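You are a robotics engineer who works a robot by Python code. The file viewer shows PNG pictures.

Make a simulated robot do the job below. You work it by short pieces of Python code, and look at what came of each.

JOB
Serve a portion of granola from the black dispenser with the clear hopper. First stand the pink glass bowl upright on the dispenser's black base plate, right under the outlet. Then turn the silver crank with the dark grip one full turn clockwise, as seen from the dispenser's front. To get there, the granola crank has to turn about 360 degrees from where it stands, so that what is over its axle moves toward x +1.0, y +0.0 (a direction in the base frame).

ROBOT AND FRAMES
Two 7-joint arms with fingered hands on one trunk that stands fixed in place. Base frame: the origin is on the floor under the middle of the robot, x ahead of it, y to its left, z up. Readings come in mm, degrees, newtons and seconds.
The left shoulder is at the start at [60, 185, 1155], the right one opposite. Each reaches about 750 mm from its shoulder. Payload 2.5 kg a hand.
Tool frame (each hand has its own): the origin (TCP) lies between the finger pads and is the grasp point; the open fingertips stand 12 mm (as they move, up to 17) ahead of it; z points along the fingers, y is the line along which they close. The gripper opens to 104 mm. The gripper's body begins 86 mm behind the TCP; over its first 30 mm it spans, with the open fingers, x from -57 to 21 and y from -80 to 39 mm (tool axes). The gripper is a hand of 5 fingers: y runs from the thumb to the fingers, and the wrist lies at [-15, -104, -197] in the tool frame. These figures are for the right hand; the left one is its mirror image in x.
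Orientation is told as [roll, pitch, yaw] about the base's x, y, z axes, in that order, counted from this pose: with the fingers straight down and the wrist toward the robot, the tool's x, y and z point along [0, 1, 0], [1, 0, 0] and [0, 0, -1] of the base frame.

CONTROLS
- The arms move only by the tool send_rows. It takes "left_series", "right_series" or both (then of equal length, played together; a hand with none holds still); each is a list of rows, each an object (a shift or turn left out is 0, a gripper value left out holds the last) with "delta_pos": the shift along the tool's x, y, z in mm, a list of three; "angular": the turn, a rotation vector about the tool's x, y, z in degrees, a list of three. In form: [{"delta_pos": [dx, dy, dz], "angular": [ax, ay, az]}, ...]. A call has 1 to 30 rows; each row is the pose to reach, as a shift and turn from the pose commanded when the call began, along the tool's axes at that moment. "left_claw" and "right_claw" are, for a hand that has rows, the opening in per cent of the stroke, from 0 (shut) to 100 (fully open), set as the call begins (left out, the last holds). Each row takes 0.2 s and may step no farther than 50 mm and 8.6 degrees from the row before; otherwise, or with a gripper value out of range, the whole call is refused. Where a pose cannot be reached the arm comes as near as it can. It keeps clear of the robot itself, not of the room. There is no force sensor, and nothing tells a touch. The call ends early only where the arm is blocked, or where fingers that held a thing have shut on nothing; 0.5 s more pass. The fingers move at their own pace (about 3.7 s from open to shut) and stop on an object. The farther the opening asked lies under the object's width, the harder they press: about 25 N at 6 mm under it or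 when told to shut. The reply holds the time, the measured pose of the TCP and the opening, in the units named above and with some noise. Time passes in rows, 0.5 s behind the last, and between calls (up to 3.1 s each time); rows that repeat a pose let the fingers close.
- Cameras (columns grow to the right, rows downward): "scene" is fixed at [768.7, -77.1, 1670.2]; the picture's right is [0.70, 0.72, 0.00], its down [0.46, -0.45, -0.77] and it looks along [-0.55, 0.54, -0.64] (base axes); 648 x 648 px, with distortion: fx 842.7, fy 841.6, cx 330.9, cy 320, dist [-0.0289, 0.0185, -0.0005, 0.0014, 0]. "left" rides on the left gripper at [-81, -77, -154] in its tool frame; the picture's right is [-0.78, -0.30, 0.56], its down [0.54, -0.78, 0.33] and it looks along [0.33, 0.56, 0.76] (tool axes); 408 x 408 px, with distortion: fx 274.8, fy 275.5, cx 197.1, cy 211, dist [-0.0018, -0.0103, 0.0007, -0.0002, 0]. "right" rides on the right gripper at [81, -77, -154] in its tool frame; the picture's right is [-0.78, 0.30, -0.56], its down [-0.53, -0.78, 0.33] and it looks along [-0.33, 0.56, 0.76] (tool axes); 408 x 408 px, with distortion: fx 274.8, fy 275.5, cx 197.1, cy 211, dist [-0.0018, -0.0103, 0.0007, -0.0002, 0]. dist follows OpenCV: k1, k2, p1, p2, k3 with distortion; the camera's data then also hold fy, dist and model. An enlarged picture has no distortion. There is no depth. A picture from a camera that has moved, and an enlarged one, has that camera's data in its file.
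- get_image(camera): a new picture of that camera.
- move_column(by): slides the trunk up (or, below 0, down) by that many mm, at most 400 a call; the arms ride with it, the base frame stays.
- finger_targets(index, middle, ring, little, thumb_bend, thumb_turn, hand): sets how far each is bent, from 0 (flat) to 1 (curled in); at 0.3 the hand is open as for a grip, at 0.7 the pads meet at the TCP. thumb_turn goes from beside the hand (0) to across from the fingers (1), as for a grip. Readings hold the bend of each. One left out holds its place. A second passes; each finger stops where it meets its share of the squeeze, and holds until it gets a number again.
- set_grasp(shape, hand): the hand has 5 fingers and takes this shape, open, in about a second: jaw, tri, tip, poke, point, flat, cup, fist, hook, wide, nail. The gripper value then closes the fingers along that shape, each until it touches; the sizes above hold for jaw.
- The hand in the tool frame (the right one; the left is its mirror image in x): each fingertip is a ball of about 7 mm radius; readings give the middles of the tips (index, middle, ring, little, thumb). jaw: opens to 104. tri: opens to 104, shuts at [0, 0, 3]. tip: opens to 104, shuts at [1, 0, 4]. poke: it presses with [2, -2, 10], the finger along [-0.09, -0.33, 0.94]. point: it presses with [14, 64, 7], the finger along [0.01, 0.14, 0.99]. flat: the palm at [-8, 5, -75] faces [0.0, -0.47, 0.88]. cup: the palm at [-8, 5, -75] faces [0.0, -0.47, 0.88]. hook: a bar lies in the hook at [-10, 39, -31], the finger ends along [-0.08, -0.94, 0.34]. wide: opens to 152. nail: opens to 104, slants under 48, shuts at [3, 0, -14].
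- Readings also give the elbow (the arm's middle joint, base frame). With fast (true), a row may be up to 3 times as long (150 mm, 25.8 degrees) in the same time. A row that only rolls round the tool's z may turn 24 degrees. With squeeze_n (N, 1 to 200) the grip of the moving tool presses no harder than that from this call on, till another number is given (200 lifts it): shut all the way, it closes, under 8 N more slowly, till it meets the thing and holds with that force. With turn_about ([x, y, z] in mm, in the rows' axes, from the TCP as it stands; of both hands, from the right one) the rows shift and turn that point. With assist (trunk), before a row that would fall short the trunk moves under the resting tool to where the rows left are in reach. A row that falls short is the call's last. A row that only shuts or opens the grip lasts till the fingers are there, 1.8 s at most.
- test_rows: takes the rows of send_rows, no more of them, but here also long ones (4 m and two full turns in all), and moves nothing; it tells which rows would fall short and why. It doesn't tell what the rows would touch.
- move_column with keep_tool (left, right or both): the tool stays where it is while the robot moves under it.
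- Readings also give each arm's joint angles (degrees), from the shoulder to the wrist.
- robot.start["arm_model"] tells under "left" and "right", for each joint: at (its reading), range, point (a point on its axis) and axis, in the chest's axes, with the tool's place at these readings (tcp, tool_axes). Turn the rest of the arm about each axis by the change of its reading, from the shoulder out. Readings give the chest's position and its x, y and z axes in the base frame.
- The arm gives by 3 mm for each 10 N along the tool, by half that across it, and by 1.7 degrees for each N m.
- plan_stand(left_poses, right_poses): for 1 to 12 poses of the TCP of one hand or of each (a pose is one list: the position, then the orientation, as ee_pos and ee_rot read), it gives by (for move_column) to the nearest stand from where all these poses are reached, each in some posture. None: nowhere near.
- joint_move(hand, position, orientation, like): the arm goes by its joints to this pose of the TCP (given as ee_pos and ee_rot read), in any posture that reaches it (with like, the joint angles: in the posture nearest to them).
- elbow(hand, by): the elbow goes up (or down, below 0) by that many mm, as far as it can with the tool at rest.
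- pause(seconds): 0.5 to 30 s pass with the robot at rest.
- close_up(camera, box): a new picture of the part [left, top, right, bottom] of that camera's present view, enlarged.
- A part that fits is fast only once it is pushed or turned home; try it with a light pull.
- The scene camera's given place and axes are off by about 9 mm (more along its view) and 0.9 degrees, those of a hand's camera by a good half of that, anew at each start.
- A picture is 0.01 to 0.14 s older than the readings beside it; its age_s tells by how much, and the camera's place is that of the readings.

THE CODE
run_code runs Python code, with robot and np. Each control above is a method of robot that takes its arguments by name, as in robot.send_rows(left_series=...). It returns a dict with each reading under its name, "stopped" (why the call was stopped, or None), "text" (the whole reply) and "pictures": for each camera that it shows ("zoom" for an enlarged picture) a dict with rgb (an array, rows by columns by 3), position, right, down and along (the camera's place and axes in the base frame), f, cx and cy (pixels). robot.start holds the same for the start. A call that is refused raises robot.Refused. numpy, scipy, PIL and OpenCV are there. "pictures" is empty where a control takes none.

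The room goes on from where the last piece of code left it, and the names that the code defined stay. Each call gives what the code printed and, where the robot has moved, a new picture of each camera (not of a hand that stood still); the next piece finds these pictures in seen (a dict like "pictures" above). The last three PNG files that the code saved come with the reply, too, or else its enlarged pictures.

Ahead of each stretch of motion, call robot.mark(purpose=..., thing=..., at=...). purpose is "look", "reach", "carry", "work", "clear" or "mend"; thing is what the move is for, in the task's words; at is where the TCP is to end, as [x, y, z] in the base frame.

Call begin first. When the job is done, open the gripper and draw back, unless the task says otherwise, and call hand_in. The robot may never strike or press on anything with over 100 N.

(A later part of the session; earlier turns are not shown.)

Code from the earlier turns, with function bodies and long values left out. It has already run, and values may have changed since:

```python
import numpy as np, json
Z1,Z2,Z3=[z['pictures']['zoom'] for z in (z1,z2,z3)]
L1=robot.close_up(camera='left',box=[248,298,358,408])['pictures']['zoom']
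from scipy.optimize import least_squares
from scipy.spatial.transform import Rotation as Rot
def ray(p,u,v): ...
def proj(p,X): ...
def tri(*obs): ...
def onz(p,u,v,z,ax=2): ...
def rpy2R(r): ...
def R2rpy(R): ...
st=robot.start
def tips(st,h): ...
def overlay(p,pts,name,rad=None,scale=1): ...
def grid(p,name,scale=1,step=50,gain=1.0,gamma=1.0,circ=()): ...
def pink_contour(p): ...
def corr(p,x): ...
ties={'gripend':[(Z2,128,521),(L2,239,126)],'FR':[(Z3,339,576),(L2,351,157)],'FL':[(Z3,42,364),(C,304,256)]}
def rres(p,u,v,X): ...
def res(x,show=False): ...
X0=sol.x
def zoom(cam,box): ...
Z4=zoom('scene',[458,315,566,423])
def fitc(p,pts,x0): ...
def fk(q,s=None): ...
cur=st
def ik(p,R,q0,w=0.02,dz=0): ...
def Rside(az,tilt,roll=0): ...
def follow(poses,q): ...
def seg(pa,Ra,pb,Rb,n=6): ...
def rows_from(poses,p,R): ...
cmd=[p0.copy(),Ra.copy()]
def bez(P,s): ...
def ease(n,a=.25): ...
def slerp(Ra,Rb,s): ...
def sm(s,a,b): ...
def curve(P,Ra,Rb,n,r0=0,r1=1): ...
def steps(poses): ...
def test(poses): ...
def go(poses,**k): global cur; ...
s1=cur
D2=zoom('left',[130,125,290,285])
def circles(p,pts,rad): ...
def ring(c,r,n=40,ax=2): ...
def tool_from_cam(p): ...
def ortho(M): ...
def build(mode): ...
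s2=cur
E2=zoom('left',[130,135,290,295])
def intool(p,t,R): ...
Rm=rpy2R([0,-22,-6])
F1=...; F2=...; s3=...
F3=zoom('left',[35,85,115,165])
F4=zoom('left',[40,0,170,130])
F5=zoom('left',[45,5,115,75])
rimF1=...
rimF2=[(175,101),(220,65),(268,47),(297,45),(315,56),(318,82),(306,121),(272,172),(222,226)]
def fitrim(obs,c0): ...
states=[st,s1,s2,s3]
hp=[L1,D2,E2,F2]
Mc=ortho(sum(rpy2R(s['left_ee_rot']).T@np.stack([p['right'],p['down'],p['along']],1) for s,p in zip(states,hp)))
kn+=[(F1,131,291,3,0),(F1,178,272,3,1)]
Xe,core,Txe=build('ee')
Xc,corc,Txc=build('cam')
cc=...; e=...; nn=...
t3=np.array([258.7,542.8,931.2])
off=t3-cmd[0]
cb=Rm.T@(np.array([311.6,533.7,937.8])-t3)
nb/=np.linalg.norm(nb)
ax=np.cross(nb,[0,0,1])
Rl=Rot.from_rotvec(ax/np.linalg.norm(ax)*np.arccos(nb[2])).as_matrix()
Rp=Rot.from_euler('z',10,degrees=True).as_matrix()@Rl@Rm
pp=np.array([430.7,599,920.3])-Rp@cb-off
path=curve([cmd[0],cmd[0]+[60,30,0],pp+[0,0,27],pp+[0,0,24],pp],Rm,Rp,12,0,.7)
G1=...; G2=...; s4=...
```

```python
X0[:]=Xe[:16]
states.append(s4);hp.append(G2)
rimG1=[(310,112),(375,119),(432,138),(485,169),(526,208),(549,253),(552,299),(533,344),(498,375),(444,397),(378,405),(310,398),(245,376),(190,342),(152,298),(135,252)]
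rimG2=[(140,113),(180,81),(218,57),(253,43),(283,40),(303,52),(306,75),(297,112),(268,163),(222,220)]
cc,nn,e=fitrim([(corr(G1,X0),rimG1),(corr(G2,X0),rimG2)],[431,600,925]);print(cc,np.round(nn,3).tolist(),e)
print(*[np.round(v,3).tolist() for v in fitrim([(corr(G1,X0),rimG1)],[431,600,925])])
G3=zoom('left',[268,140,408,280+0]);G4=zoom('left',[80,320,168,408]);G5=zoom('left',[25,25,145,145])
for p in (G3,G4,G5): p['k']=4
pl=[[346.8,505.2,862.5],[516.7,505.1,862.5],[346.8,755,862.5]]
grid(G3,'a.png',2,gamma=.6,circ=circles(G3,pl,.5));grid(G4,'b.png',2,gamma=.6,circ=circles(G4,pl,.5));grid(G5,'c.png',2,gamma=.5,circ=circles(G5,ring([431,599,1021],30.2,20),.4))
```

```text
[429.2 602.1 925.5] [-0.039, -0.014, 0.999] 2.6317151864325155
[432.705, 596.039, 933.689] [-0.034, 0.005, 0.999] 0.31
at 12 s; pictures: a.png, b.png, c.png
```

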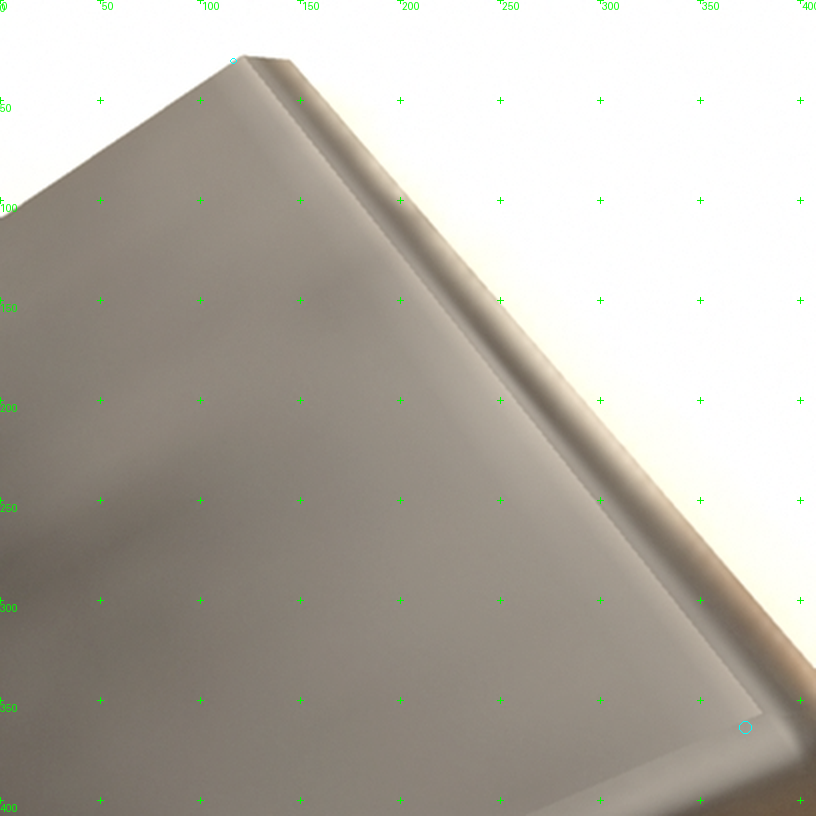

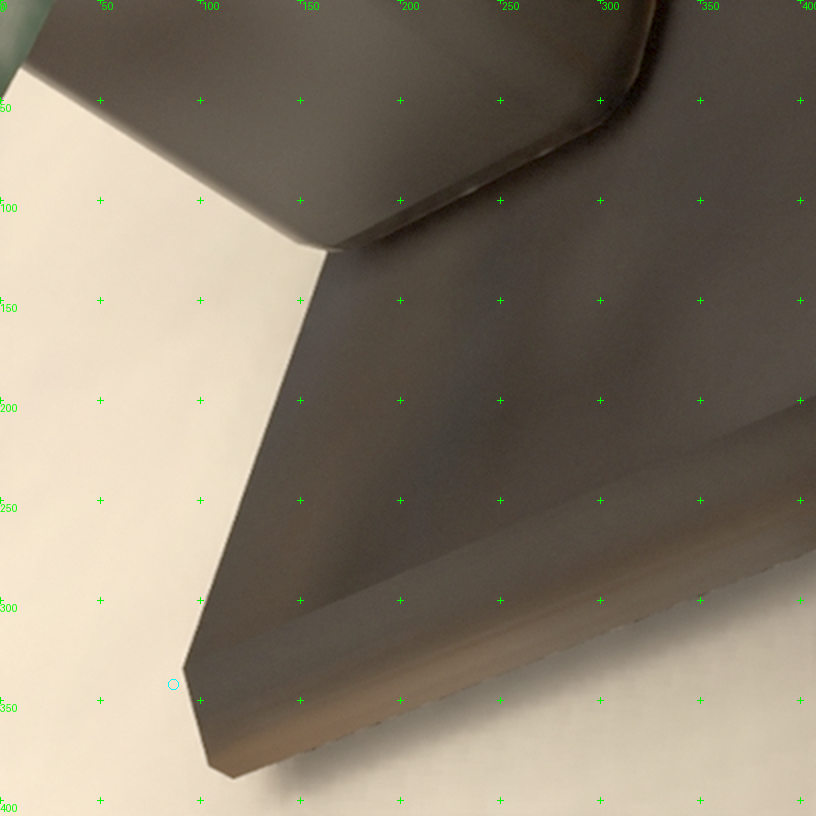

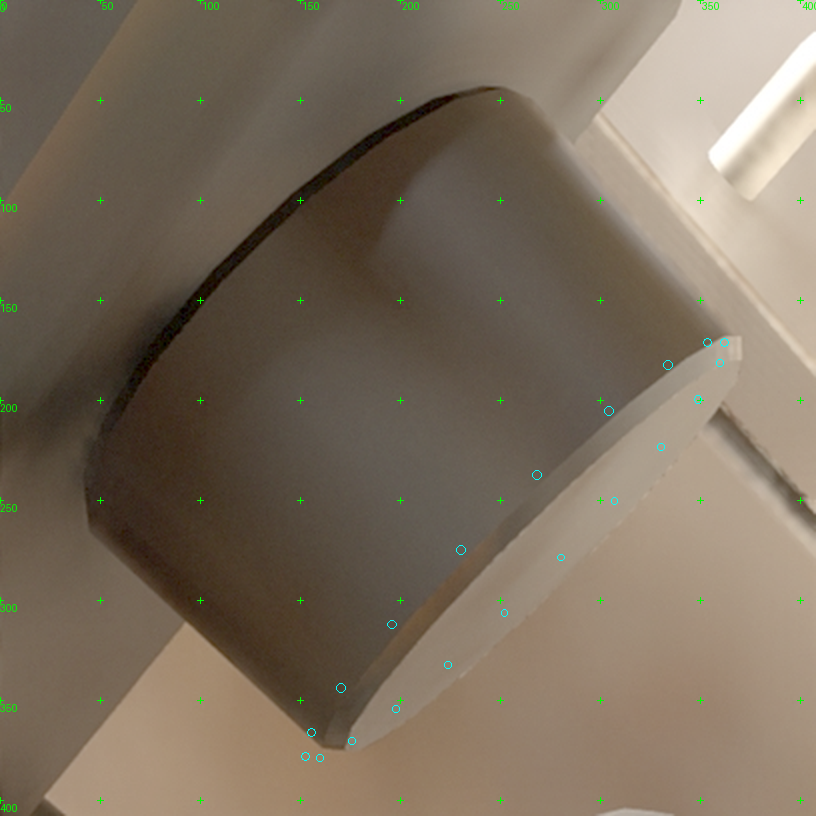

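```python
g4=corr(G4,X0);T=onz(g4,91,333,862.5);print(T,onz(g4,104,382,T[1],1),onz(g4,116,389,T[1],1))
Rc=rpy2R([90,0,0])
hub=np.array([430.5,527,1089.8]);gr=np.array([430.7,496,1049.9])
pc=cmd[0]+[-52,-22,48];Rcl=slerp(Rp,Rc,.08)
pathA=[(cmd[0].copy(),Rp)]+curve([cmd[0],cmd[0]+[-6,0,30],cmd[0]+[-25,-4,44],pc],Rp,Rcl,6,.4,1)
pathB=curve([pc,pc+[-5,-70,5],[405,415,1000],[431,425,1048],gr],Rcl,Rc,20,0,.85)
HS=[([-8,33,4],8),([8,33,4],8),([0,-33,3],8),([-9,40,-14],9),([8,42,-12],9),([-9,45,-38],10),([8,52,-36],10),([-11,28,-78],13),([9,36,-80],13),([30,27,-80],13),([48,19,-80],12),([28,18,-40],10),([43,10,-48],10),([0,-45,-18],10),([0,-45,-60],18),([15,-15,-115],40),([15,-55,-150],42),([15,-104,-197],45),([-81,-77,-154],30)]
def clear(p,R):
    o={}
    for c,rr in HS:
        X=p+R@c
        d={'house':np.linalg.norm(np.maximum(0,np.maximum([379,546,1049]-X,X-[483,760,1137]))),
           'outlet':np.hypot(max(0,np.hypot(X[0]-431,X[1]-599)-33),max(0,1019-X[2])),
           'grip':np.hypot(max(0,np.hypot(X[0]-430.7,X[2]-1050)-13.4),max(0,471-X[1],X[1]-540)),
           'rim':np.hypot(np.hypot(X[0]-431,X[1]-602)-57,X[2]-925),'top':X[2]-863}
        for k,v in d.items(): o[k]=min(o.get(k,1e9),v-rr)
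    return o
for (p,R),(q,e) in zip(pathA+pathB,follow(pathA+pathB,np.array(cur['left_joint angles']))): print(p,np.array(list(clear(p,R).values())),q,round(e,1))
test(pathA+pathB)
```

```text
[348.2 754.5 862.5] [342.2 754.5 856.5] [342.1 754.5 853.5]
[377.9 600.  906.4] [43.1 26.1 77.2 16.9 16.2] [ 144.1  120.  -135.2   71.   121.6  -37.5  -65.7] 0.0
[376.2 599.9 913.1] [36.9 23.5 74.4 23.1 22.9] [ 142.4  119.8 -133.4   72.   121.1  -37.7  -64.4] 0.0
[369.6 598.7 928.4] [25.1 23.3 71.2 22.  38.2] [ 138.2  120.  -128.4   74.8  119.6  -38.5  -61.2] 0.0
[359.  595.4 940.8] [22.7 14.3 66.  23.7 50.7] [ 133.4  121.5 -123.    79.1  117.   -38.7  -57.9] 0.0
[345.7 589.6 948.9] [30.  18.2 65.2 27.8 59.2] [ 127.8  124.2 -117.9   85.6  112.4  -37.1  -54. ] 0.0
[331.6 581.7 953.3] [33.1 30.7 69.3 34.5 64. ] [ 123.1  127.4 -114.3   92.   108.1  -35.2  -50.5] 0.0
[325.9 578.  954.4] [35.  36.8 72.2 38.2 65.1] [ 121.7  128.7 -113.2   94.3  106.8  -34.8  -49.5] 0.0
[325.7 575.1 954.6] [34.9 37.6 70.9 38.9 65.4] [ 120.7  129.  -113.    95.6  105.6  -33.8  -48.3] 0.0
[325.8 569.1 955.2] [34.3 39.4 67.5 40.4 66.2] [ 118.7  129.5 -112.6   98.6  102.6  -31.7  -45.2] 0.0
[326.6 560.  956.4] [32.8 42.5 62.3 43.  67.8] [ 115.5  129.9 -112.1  103.1   96.   -28.4  -38.9] 0.0
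[328.9 548.1 958.6] [29.9 47.7 56.3 46.6 70.6] [ 114.9  130.9 -112.4  109.1   81.3  -27.4  -26.8] 0.0
[333.3 533.6 962. ] [31.5 55.5 49.8 52.3 75.1] [ 120.9  133.1 -114.9  116.4   61.5  -33.1  -14.5] 0.0
[339.2 519.5 966.2] [41.3 61.8 42.  59.3 80.6] [ 127.1  134.3 -119.1  123.1   44.9  -40.5   -6.6] 0.0
[346.1 506.1 971.1] [48.2 69.4 33.3 67.4 86.9] [ 132.4  133.9 -124.8  128.9   30.5  -48.2   -1.2] 0.0
[353.8 493.4 976.6] [56.1 74.5 24.1 75.9 94.1] [ 137.1  131.8 -132.4  133.1   17.2  -56.4    3. ] 0.0
[362.3 481.5 982.7] [69.7 80.6 20.3 84.5 99.3] [ 142.   127.5 -142.   135.7    5.4  -65.1    6.4] 0.0
[371.5 470.5 989.6] [77.6 87.4 24.1 93.4 89. ] [ 134.1  110.4 -147.   136.4   -3.3  -75.3   23. ] 0.0
[381.3 460.8 997.3] [ 82.6  94.4  22.  102.5  79.7] [ 125.2   93.4 -147.   135.5   -4.6  -86.9   34.2] 0.0
[ 391.8  452.7 1006.1] [ 87.  101.2  17.5 111.7  72.4] [ 120.6   80.9 -146.8  133.2   -2.4  -96.    38.8] 0.0
[ 402.8  447.3 1016.1] [ 89.6 106.7  14.9 120.5  67.9] [ 117.1   72.2 -145.5  130.2    0.4 -101.9   39.5] 0.0
[ 413.9  446.6 1027.2] [ 88.3 108.2  13.9 127.6  66.8] [ 115.6   66.8 -144.6  126.7    2.2 -104.9   37.8] 0.0
[ 423.   453.5 1037.9] [ 80.5 102.7  10.2 130.4  67.8] [ 115.7   64.6 -145.   123.4    2.5 -105.    35.1] 0.0
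[ 428.1  466.3 1044.9] [ 67.7  91.2   9.2 128.5  70.9] [ 117.3   65.5 -146.   121.2    1.5 -102.7   32.8] 0.0
[ 430.   478.  1048.1] [ 56.   80.2  11.5 125.3  74.1] [ 119.    67.6 -146.8  120.1    0.4  -99.9   31.4] 0.0
[ 430.6  487.1 1049.4] [ 46.9  71.7  11.7 122.3  75.4] [ 119.8   69.5 -147.   119.2   -0.7  -97.8   30.2] 0.0
[ 430.7  493.1 1049.8] [ 40.9  66.   11.6 120.2  75.8] [ 120.2   70.7 -147.   118.7   -1.5  -96.4   29.5] 0.0
[ 430.7  496.  1049.9] [ 38.   63.3  11.6 119.2  75.9] [ 120.3   71.3 -147.   118.4   -1.9  -95.8   29.1] 0.0
(np.float64(16.714870250467403), np.float64(7.773339268414438)) every row is in reach
left fingertips at the last pose, as now bent (base frame): [[436.0, 498.0, 1042.0], [435.0, 499.0, 1058.0], [424.0, 429.0, 1075.0], [422.0, 425.0, 1087.0], [421.0, 498.0, 1050.0]]
at 12 s; pictures: scene
```

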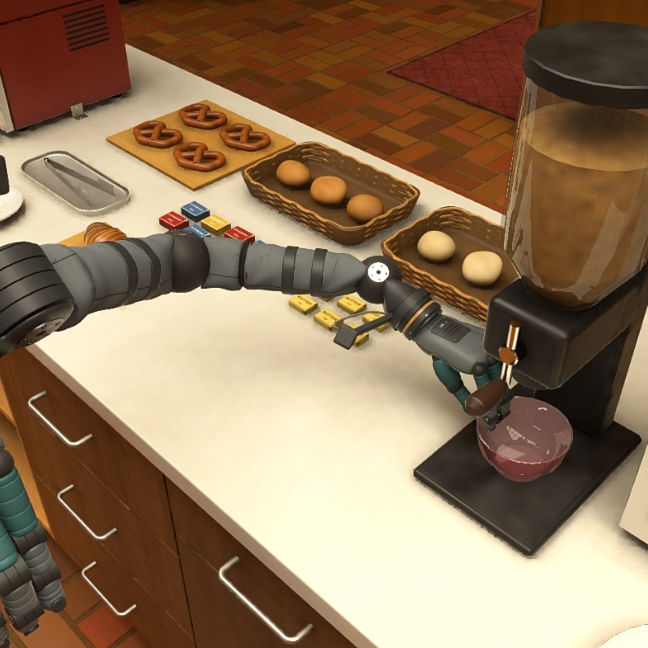

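```python
pc=cmd[0]+[-58,-28,42];Rcl=slerp(Rp,Rc,.12)
pathA=[(cmd[0].copy(),Rp)]+curve([cmd[0],cmd[0]+[-8,0,26],cmd[0]+[-30,-4,39],pc],Rp,Rcl,6,.3,1)
robot.mark(purpose='clear',thing='pink glass bowl',at=pc.tolist())
r=go(pathA,left_claw=50);s5=cur
H1=zoom('scene',[445,370,595,520]);H2=zoom('left',[110,110,300,300]);H2['k']=5
states.append(s5);hp.append(H2)
grid(H1,'a.png',2,gamma=.7,circ=circles(H1,ring([431,599,924.4],58),.4)+circles(H1,ring([431,599,862.5],32.3),.4))
print(tool_from_cam(H2)[0])
```

```text
stopped None
aim [319.9 572.  948.4] [ 14.  -27.3  -0.2]
time: 14.9
left_ee_pos: [318.1, 574.0, 946.0]
left_ee_rot: [14.3, -27.4, -0.5]
left_opening: 52.7
left_shape: tri
left_bend: [0.49, 0.5, 0.95, 0.96, 0.5, 1.0]
left_fingertips: [[-7.8, 33.5, 4.2], [8.5, 33.5, 4.2], [25.6, -7.3, -54.7], [36.1, -9.3, -62.2], [0.2, -34.2, 2.9]]
left_joint angles: [116.7, 130.7, -112.8, 99.3, 103.6, -29.5, -48.2]
left_elbow: [-79.7, 400.4, 1076.0]
left joints allow a turn about the tool's z of: [160.0, 0.0]
trunk travel left (down, up): [-710.0, 140.0]
chest position: [2.6, 3.0, 1155.5]
chest axes: [[1.0, 0.0, -0.0018], [0.0, 1.0, -0.0022], [0.0018, 0.0022, 1.0]]
[319.7 571.3 944.7]
at 15 s; pictures: scene, left, a.png
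```

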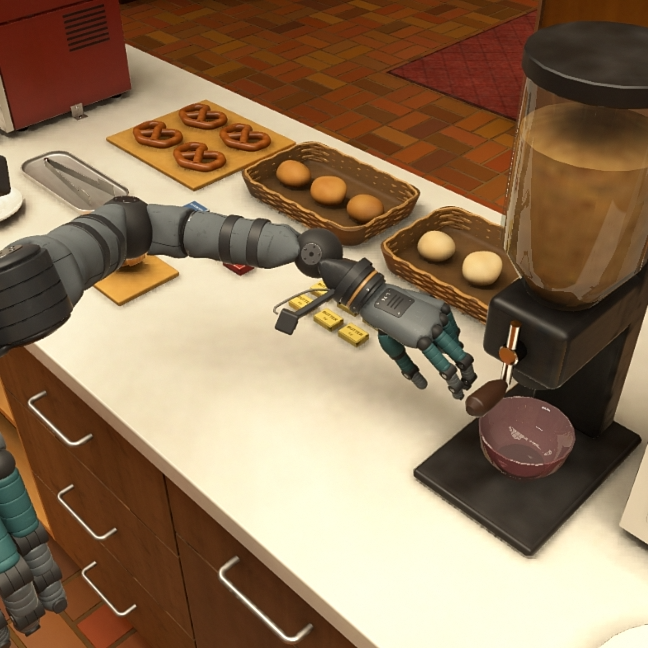

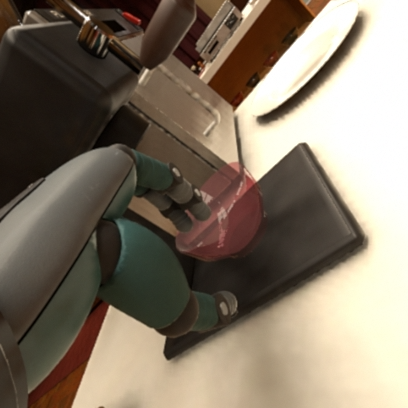

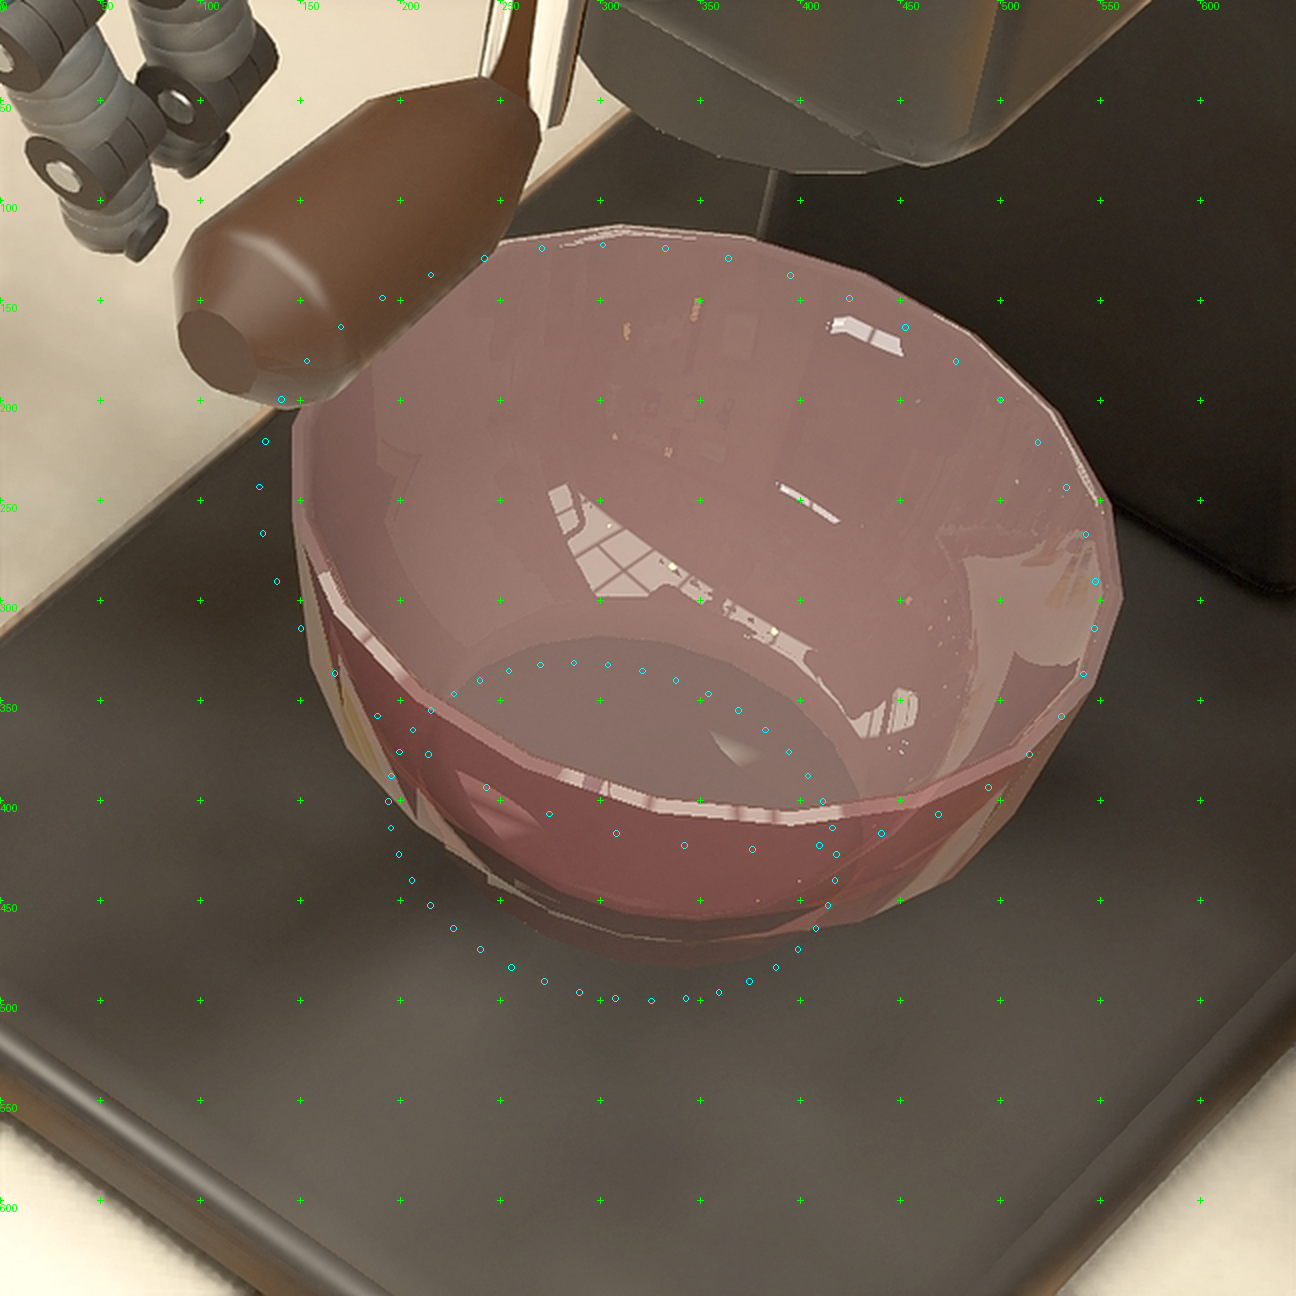

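```python
rimH1=[(250,120),(310,112),(375,118),(434,136),(487,167),(529,206),(556,252),(561,298),(547,344),(514,380),(461,404),(395,413),(326,407),(260,386),(205,352),(167,308),(147,260),(146,213)]
h1=corr(H1,X0);s=least_squares(lambda x:[np.linalg.norm(onz(h1,a,b,924.6)[:2]-x[:2])-x[2] for a,b in rimH1],[431,600,58]);print('bowl',s.x)
gr=np.array([431,496,1051.0])
pathB=curve([cmd[0],cmd[0]+[-5,-65,8],[400,405,1000],[431,418,1049],gr],cmd[1],Rc,20,0,.85)
print(np.array([list(clear(p,R).values()) for p,R in pathB]).min(0),min(q[5] for q,e in follow(pathB,np.array(cur['left_joint angles']))))
if test(pathB):
    robot.mark(purpose='reach',thing='silver crank with the dark grip',at=gr.tolist())
    r=go(pathB);s6=cur
    J1=zoom('scene',[420,315,560,455]);J2=zoom('left',[130,180,270,320]);J2['k']=6
    states.append(s6);hp.append(J2)
    grid(J1,'a.png',2,gamma=.7,circ=circles(J1,tips(s6,'left')[[0,1,4]],7))
    grid(J2,'b.png',3,gamma=.6,circ=circles(J2,ring([430.8,471,1050],6,10,1),.3));print(tool_from_cam(J2)[0])
```

```text
bowl [431.5 604.8  58.3]
[37.9 46.3  9.6 38.2 60.1] -106.11749841931328
(np.float64(16.534334355057965), np.float64(7.435367995874679)) every row is in reach
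left fingertips at the last pose, as now bent (base frame): [[462.0, 499.0, 1043.0], [462.0, 499.0, 1060.0], [422.0, 440.0, 1076.0], [421.0, 433.0, 1087.0], [395.0, 498.0, 1051.0]]
stopped None
aim [ 431.  496. 1051.] [90. -0. -0.]
time: 19.2
left_ee_pos: [429.7, 494.0, 1050.8]
left_ee_rot: [90.0, -0.2, -0.1]
left_opening: 52.7
left_shape: tri
left_bend: [0.49, 0.5, 0.95, 0.96, 0.5, 1.0]
left_fingertips: [[-7.8, 33.5, 4.2], [8.5, 33.5, 4.2], [25.6, -7.3, -54.7], [36.1, -9.3, -62.2], [0.2, -34.2, 2.9]]
left_joint angles: [100.5, 77.8, -122.0, 120.4, -7.6, -96.3, 20.1]
left_elbow: [133.2, 444.7, 1156.5]
left joints allow a turn about the tool's z of: [150.0, -180.0]
trunk travel left (down, up): [-710.0, 140.0]
chest position: [3.2, 3.5, 1153.1]
chest axes: [[1.0, 0.0, -0.003], [0.0, 1.0, -0.0019], [0.003, 0.0019, 1.0]]
[ 428.4  492.2 1049.6]
at 19 s; pictures: scene, left, a.png, b.png
```

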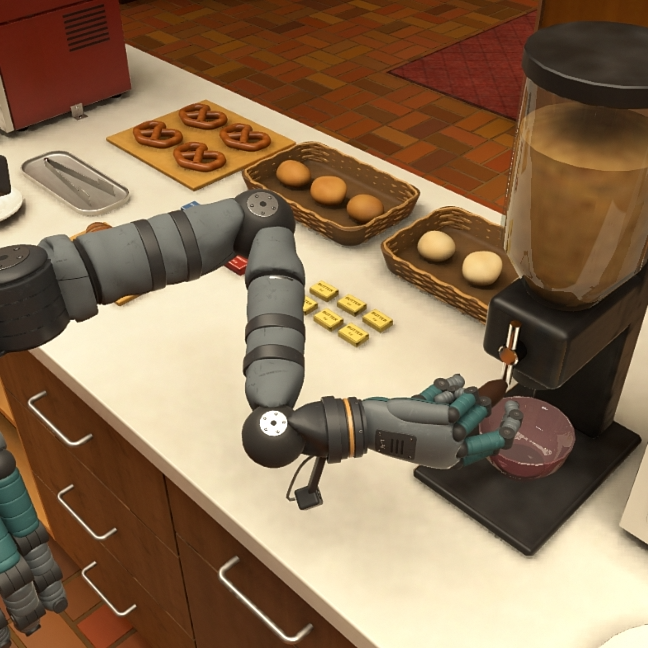

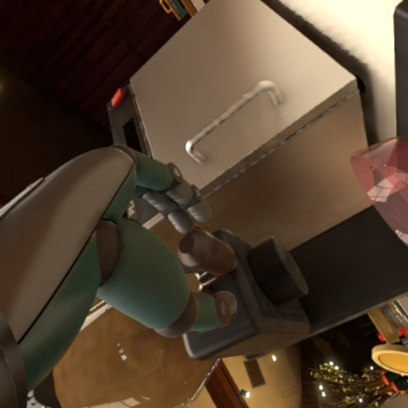

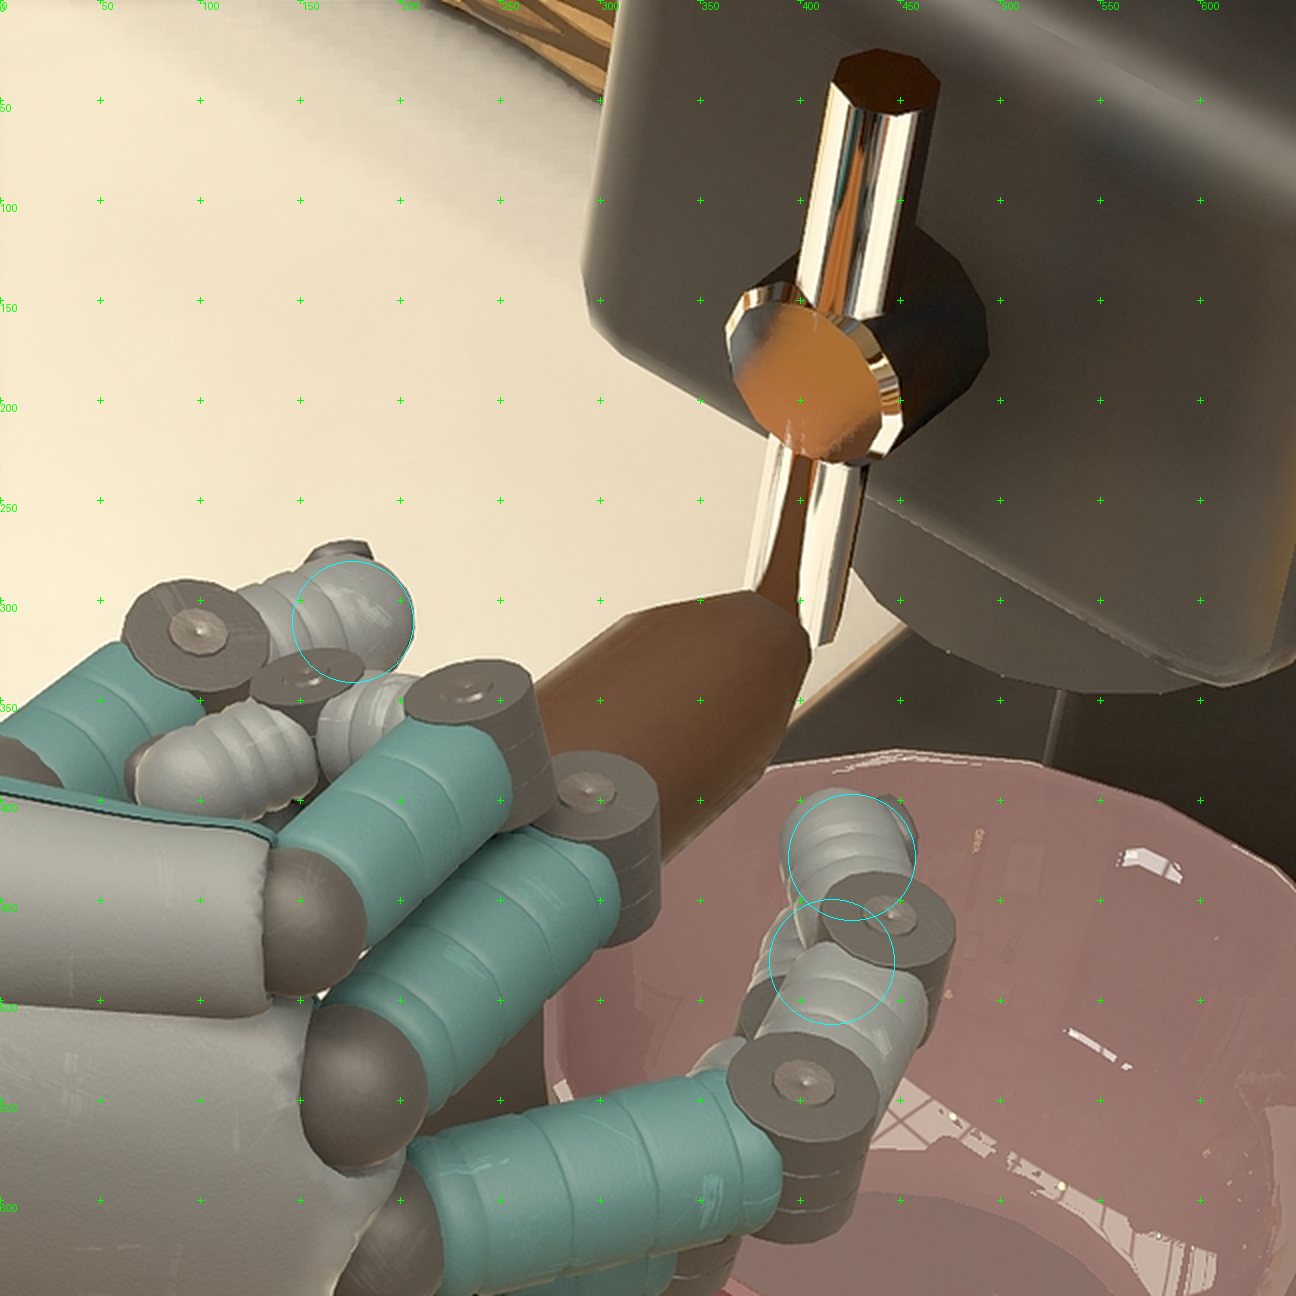

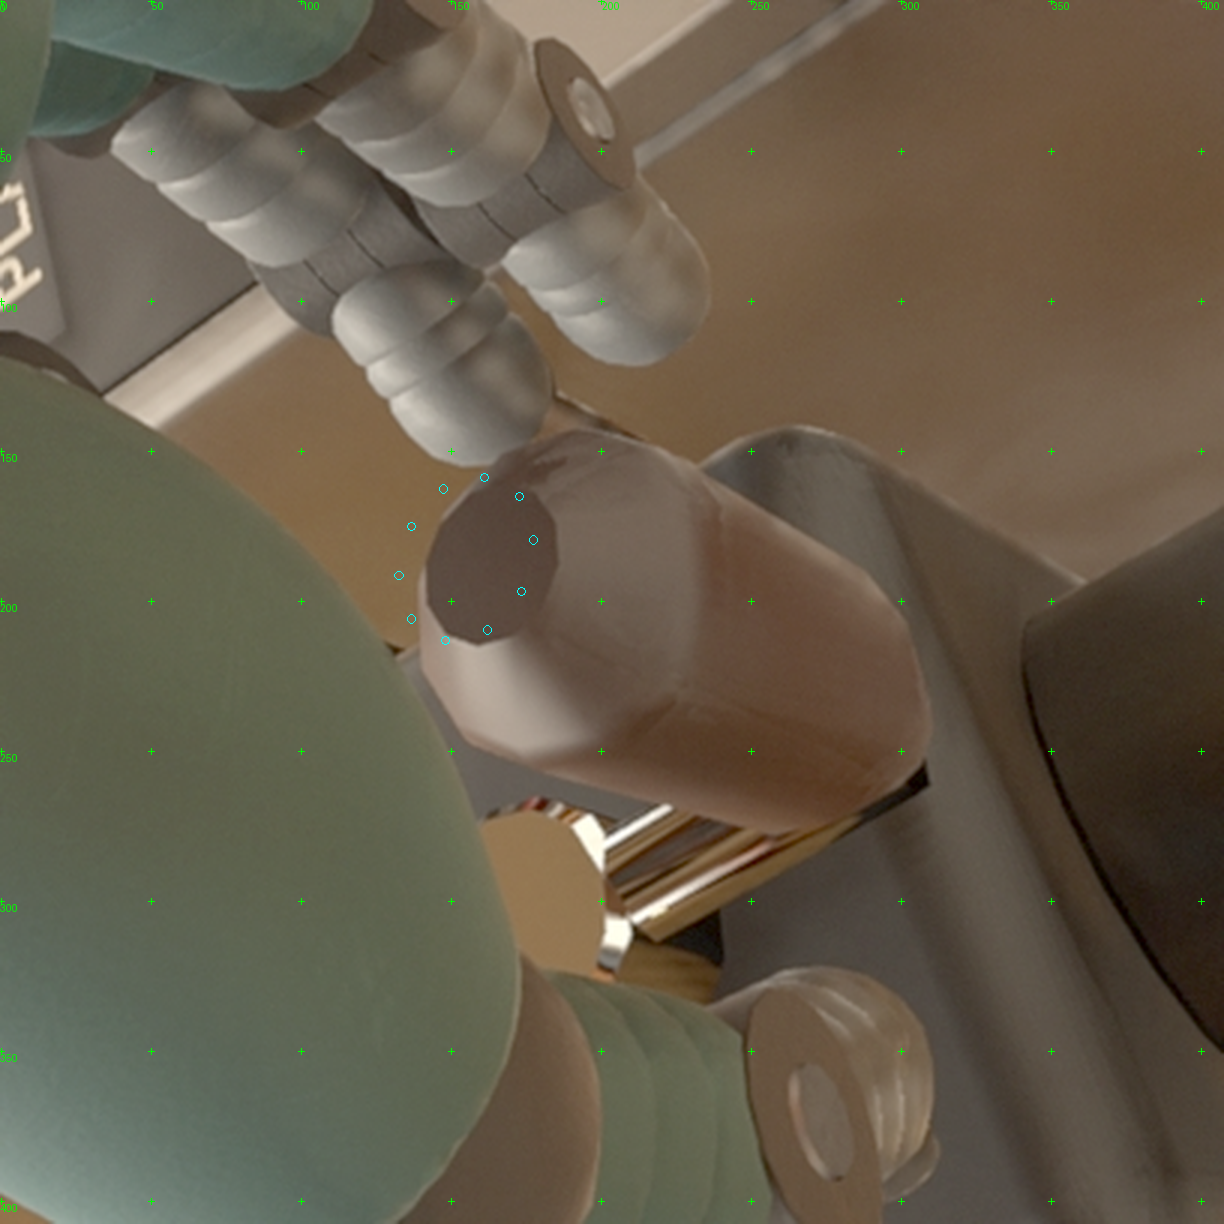

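```python
kn+=[(J1,176,309,6,4),(J1,422,425,6,1),(J2,211,96,6,0),(J2,158,129,6,1)]
ties['gripend'].append((J2,163.5,187));ties['hub'].append((J2,174,302))
ties['FR']=[(Z3,339,569),(G3,121,27),(F2,232,49)];ties['FL']=[(Z3,47,357),(G3,381,356)]
Xe,core,Txe=build('ee');Xc,corc,Txc=build('cam')
for X,cor,Tx in ((Xe,core,Txe),(Xc,corc,Txc)):
    t,R=Tx(6,X)
    for k in('gripend','hub'): P=tri(*[(cor(p,X),a,b) for p,a,b in ties[k]])[0];print(k,P-t)
    print('bar top/bottom',onz(cor(Z4,X),347,53,P[1]+6,1),onz(cor(Z4,X),286,398,P[1]+6,1))
```

```text
ee 32.8 [2.03, -6.41, 9.39, 1.02, 0.78, 0.5, -3.95, 7.31, 0.44, 0.5, -0.13, -0.15, 224.13, 454.55, 909.35, 57.53, 0.15, 0.19, -0.76, -0.0, -0.01, -0.01, -0.5, -0.27, -0.58, -0.06, -0.09, -0.01, -0.0, -0.0, -0.0, 0.0, 0.0, 0.0, 0.13, -0.4, 0.26, -0.04, -0.03, -0.01, 0.34, 0.85, 0.28, 0.0, -0.01, -0.01, -0.0, -0.0, 0.0, 0.0, 0.0, 0.0, -0.23, -0.85, 0.8, 0.03, -0.03, 0.02]
gripend [ 430.8  471.8 1050.1] [0.3 0.2 0.2 0.2 0.3]
FR [515.5 505.6 864.5] [0.3 0.1 0.2]
FL [346.5 506.6 865.4] [0.7 0.7]
hub [ 431.1  528.1 1089.6] [0.6 0.1 0.6]
tool [ 429.5  493.2 1051.6]
cam 32.8 [1.75, -5.11, 12.74, 0.99, 0.73, 0.52, -4.12, 7.31, 0.59, 0.5, -0.07, -0.22, 224.39, 452.67, 908.72, 57.31, -0.57, 0.19, -0.2, -0.04, -0.03, 0.05, -0.72, 0.52, -0.48, -0.05, -0.08, -0.01, 0.0, 0.0, -0.0, -0.0, -0.0, -0.0, 0.53, -1.02, 0.21, 0.0, -0.04, -0.03, 0.09, 0.63, 0.02, 0.01, -0.0, -0.02, -0.0, 0.0, -0.0, -0.0, 0.0, -0.0, 0.44, -0.8, 0.62, 0.02, -0.03, 0.02]
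gripend [ 430.3  470.1 1048.8] [0.3 0.3 0.2 0.2 0.3]
FR [514.6 503.7 863.7] [0.3 0.3 0.1]
FL [346.4 504.5 865. ] [0.6 0.6]
hub [ 430.5  526.4 1088.1] [0.5 0.1 0.5]
tool [ 428.9  491.4 1050.3]
gripend [  1.3 -21.3  -1.5]
hub [ 1.7 34.9 38. ]
bar top/bottom [ 430.7  534.1 1129.7] [ 431.   534.1 1050.1]
gripend [  1.5 -21.3  -1.4]
hub [ 1.6 35.  37.9]
bar top/bottom [ 430.1  532.4 1128. ] [ 430.3  532.4 1048.5]
at 19 s; pictures: none, as the robot has not moved
```

```python
g0=cmd[0]+[1.0,3,-1.8]
robot.mark(purpose='reach',thing='silver crank with the dark grip',at=g0.tolist())
r=go(seg(cmd[0],Rc,g0,Rc,4),left_claw=0,squeeze_n=22);s7=cur
K1=zoom('scene',[420,315,560,455]);K2=zoom('left',[130,180,270,320])
grid(K1,'a.png',1,gamma=.7);grid(K2,'b.png',2,gamma=.6);print(tool_from_cam(K2)[0])
```

```text
stopped None
aim [ 432.   499.  1049.2] [90.  0.  0.]
time: 21.9
left_ee_pos: [429.2, 497.3, 1051.4]
left_ee_rot: [90.1, -0.3, -0.2]
left_opening: 15.7
left_shape: tri
left_bend: [0.65, 0.65, 1.0, 1.0, 0.62, 1.0]
left_fingertips: [[-9.5, 13.7, 4.9], [9.7, 14.0, 3.4], [24.4, -6.0, -64.2], [37.9, -7.2, -69.8], [-0.1, -17.9, 3.0]]
left_joint angles: [100.2, 78.1, -122.1, 119.6, -8.0, -95.2, 20.5]
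left_elbow: [133.3, 447.5, 1155.3]
left joints allow a turn about the tool's z of: [150.0, -50.0]
trunk travel left (down, up): [-710.0, 140.0]
chest position: [2.4, 1.0, 1153.8]
chest axes: [[1.0, -0.0003, -0.0029], [0.0003, 1.0, -0.0006], [0.0029, 0.0006, 1.0]]
[ 431.5  494.7 1049.3]
at 22 s; pictures: scene, left, a.png, b.png
```

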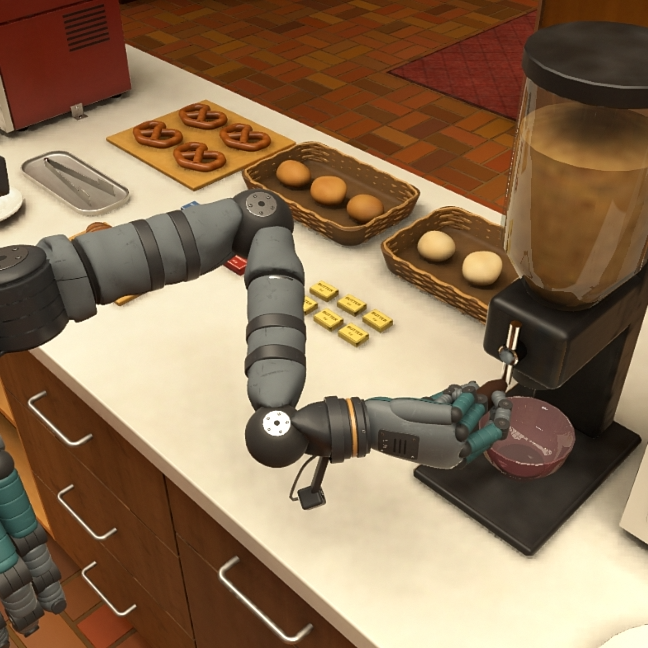

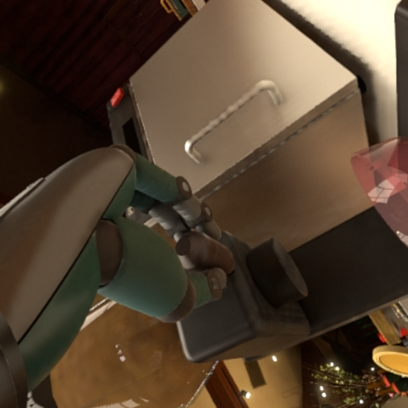

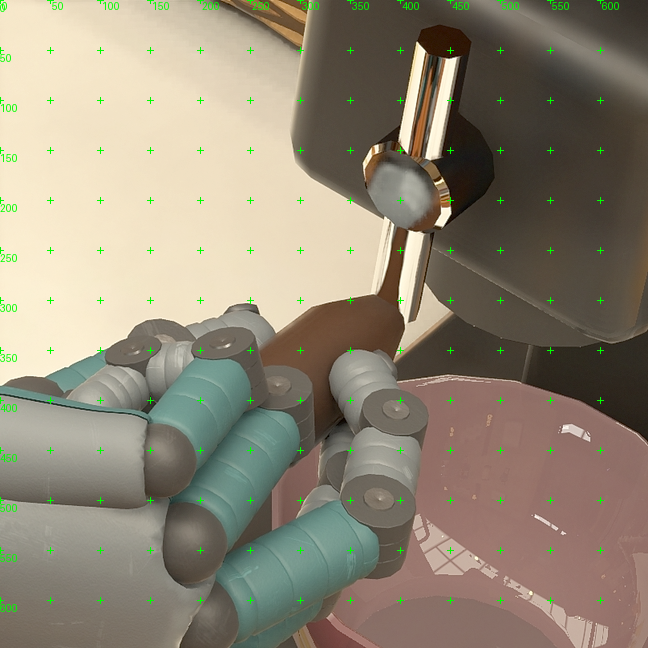

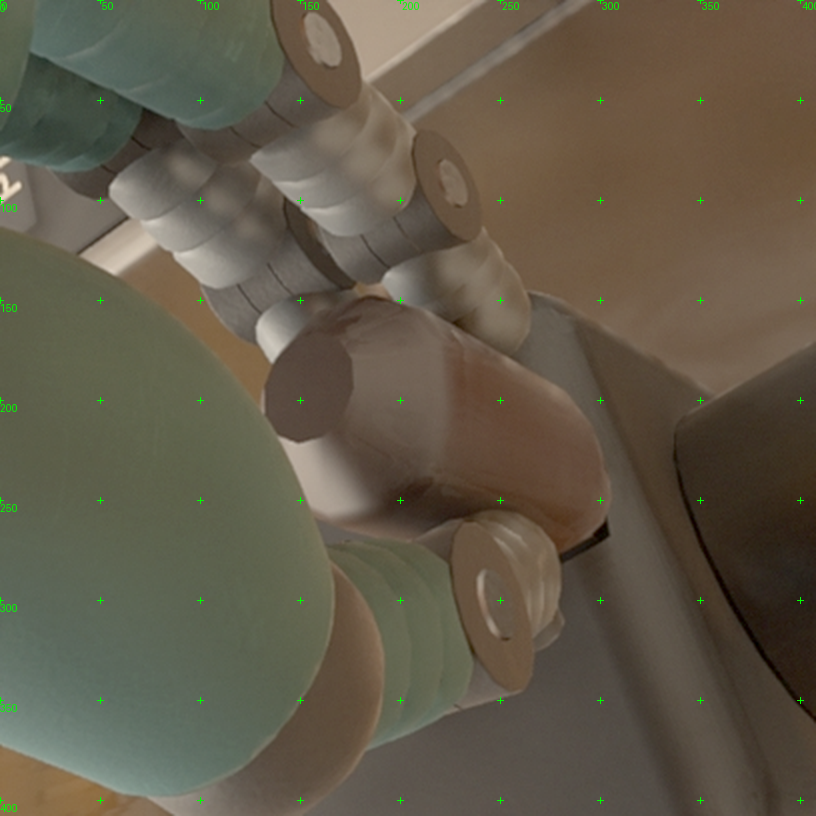

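```python
K3=zoom('left',[165,215,233,283]);grid(K3,'a.png',2,gamma=.6)
def circ(a): return (g0+np.array([-40*np.sin(np.radians(a)),0,40-40*np.cos(np.radians(a))]),Rc)
if test([circ(a) for a in range(15,361,15)]):
    robot.mark(purpose='work',thing='silver crank with the dark grip',at=g0.tolist())
    r=go([circ(a) for a in (7,19,33,46,54)]);s8=cur
    M1=zoom('scene',[420,290,560,430]);M3=zoom('left',[165,215,233,283])
    grid(M3,'b.png',2,gamma=.6);grid(M1,'c.png',1,gamma=.7);print(tool_from_cam(M3)[0])
```

```text
(np.float64(10.442095377604229), np.float64(0.0)) every row is in reach
left fingertips at the last pose, as now bent (base frame): [[444.0, 502.0, 1040.0], [444.0, 501.0, 1058.0], [424.0, 434.0, 1074.0], [423.0, 428.0, 1086.0], [412.0, 501.0, 1049.0]]
stopped None
aim [ 399.6  499.  1065.7] [90.  0.  0.]
time: 23.4
left_ee_pos: [401.3, 497.4, 1064.3]
left_ee_rot: [89.8, 0.4, -0.4]
left_opening: 13.3
left_shape: tri
left_bend: [0.61, 0.68, 1.0, 1.0, 0.64, 1.0]
left_fingertips: [[-11.9, 16.1, 4.1], [10.2, 11.9, 2.6], [25.9, -3.0, -65.9], [36.7, -6.3, -69.6], [4.5, -12.0, 1.2]]
left_joint angles: [102.0, 85.7, -120.4, 128.1, -9.2, -95.9, 15.0]
left_elbow: [97.9, 452.1, 1151.7]
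left joints allow a turn about the tool's z of: [140.0, -40.0]
trunk travel left (down, up): [-710.0, 140.0]
chest position: [5.8, 2.2, 1154.7]
chest axes: [[1.0, 0.0001, -0.0048], [-0.0001, 1.0, -0.0025], [0.0048, 0.0025, 1.0]]
[ 402.2  495.9 1063.2]
at 23 s; pictures: scene, left, a.png, b.png, c.png
```

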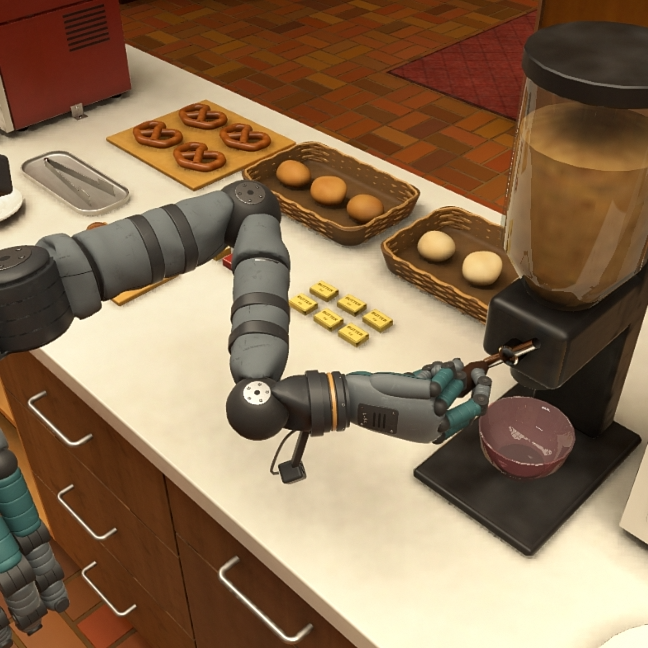

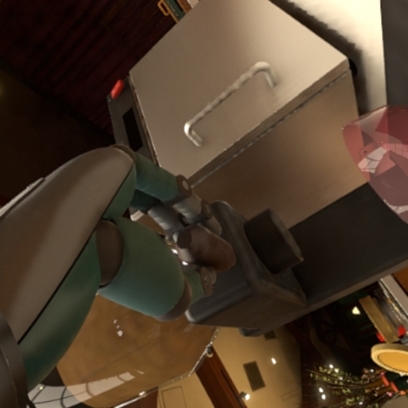

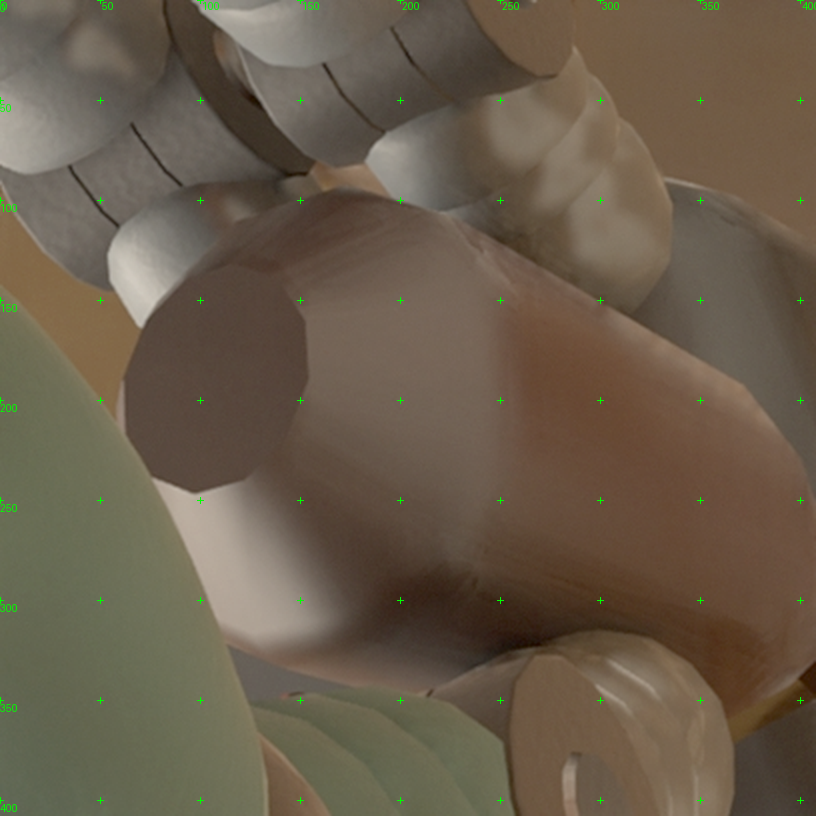

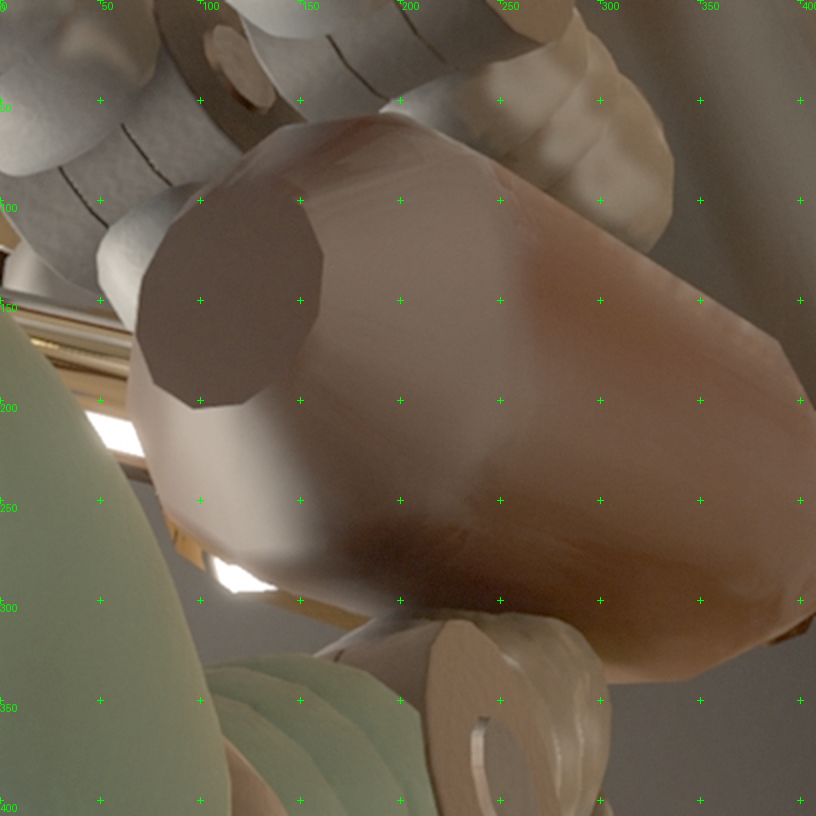

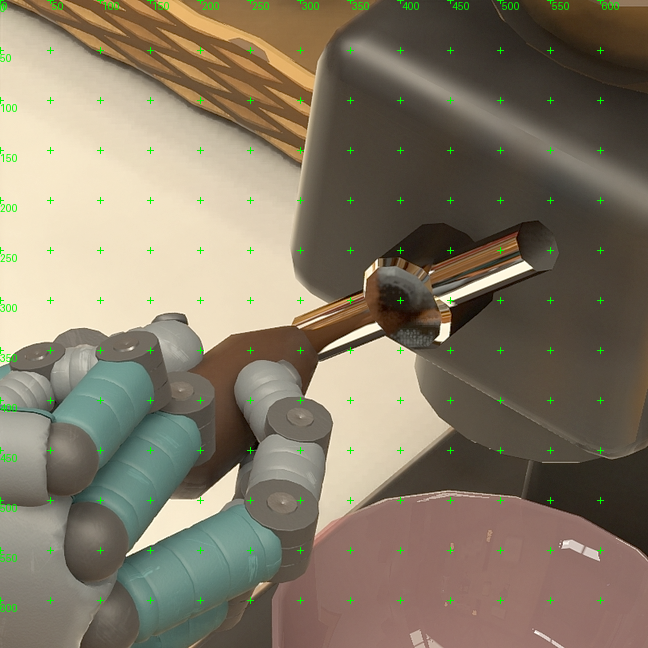

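```python
X0[:]=Xe[:16]
def toolcam(p):
    q=dict(p);q['position']=np.array([-81,-77,-154.]);q['right'],q['down'],q['along']=Mc.T;return corr(q,X0)
def face(p,pts,z):
    P=np.array([onz(toolcam(p),a,b,z)[:2] for a,b in pts]);s=least_squares(lambda x:np.linalg.norm(P-x[:2],axis=1)-x[2],[0,0,6]).x
    return s,np.degrees(np.arctan2(*(P-s[:2]).T[::-1]))
print(face(K3,[(62,190),(63,217),(75,238),(98,247),(122,239),(154,188),(152,160)],-24))
print(face(M3,[(67,166),(77,190),(97,204),(121,202),(143,184),(159,157),(162,128),(154,104)],-25))
HUB=np.array([431,534.1,1089.8])
def crank_angle(p,a,b):
    P=onz(corr(p,X0),a,b,534.1,1)-HUB;return np.degrees(np.arctan2(P[0],P[2])),np.hypot(P[0],P[2])
print(crank_angle(Z4,347,53),crank_angle(K1,443,41),crank_angle(M1,537,245))
print(onz(corr(M1,X0),404,304,528,1),onz(corr(K1,X0),404,190,528,1))
```

```text
(array([-0.2, -0.7,  5.9]), array([  29.3,    0.6,  -28.3,  -60.1,  -89.4, -150.7, -179.8]))
(array([-3. ,  2.6,  6.1]), array([  10.6,  -19.6,  -50.6,  -79.2, -108. , -138.1, -166.8,  165.2]))
(np.float64(-0.4853609815104086), np.float64(39.90476536174271)) (np.float64(-0.5044625405545379), np.float64(39.854912729596535)) (np.float64(40.57016410333921), np.float64(39.71828418052479))
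[ 430.9  528.  1090.6] [ 431.   528.  1090.1]
at 23 s; pictures: none, as the robot has not moved
```

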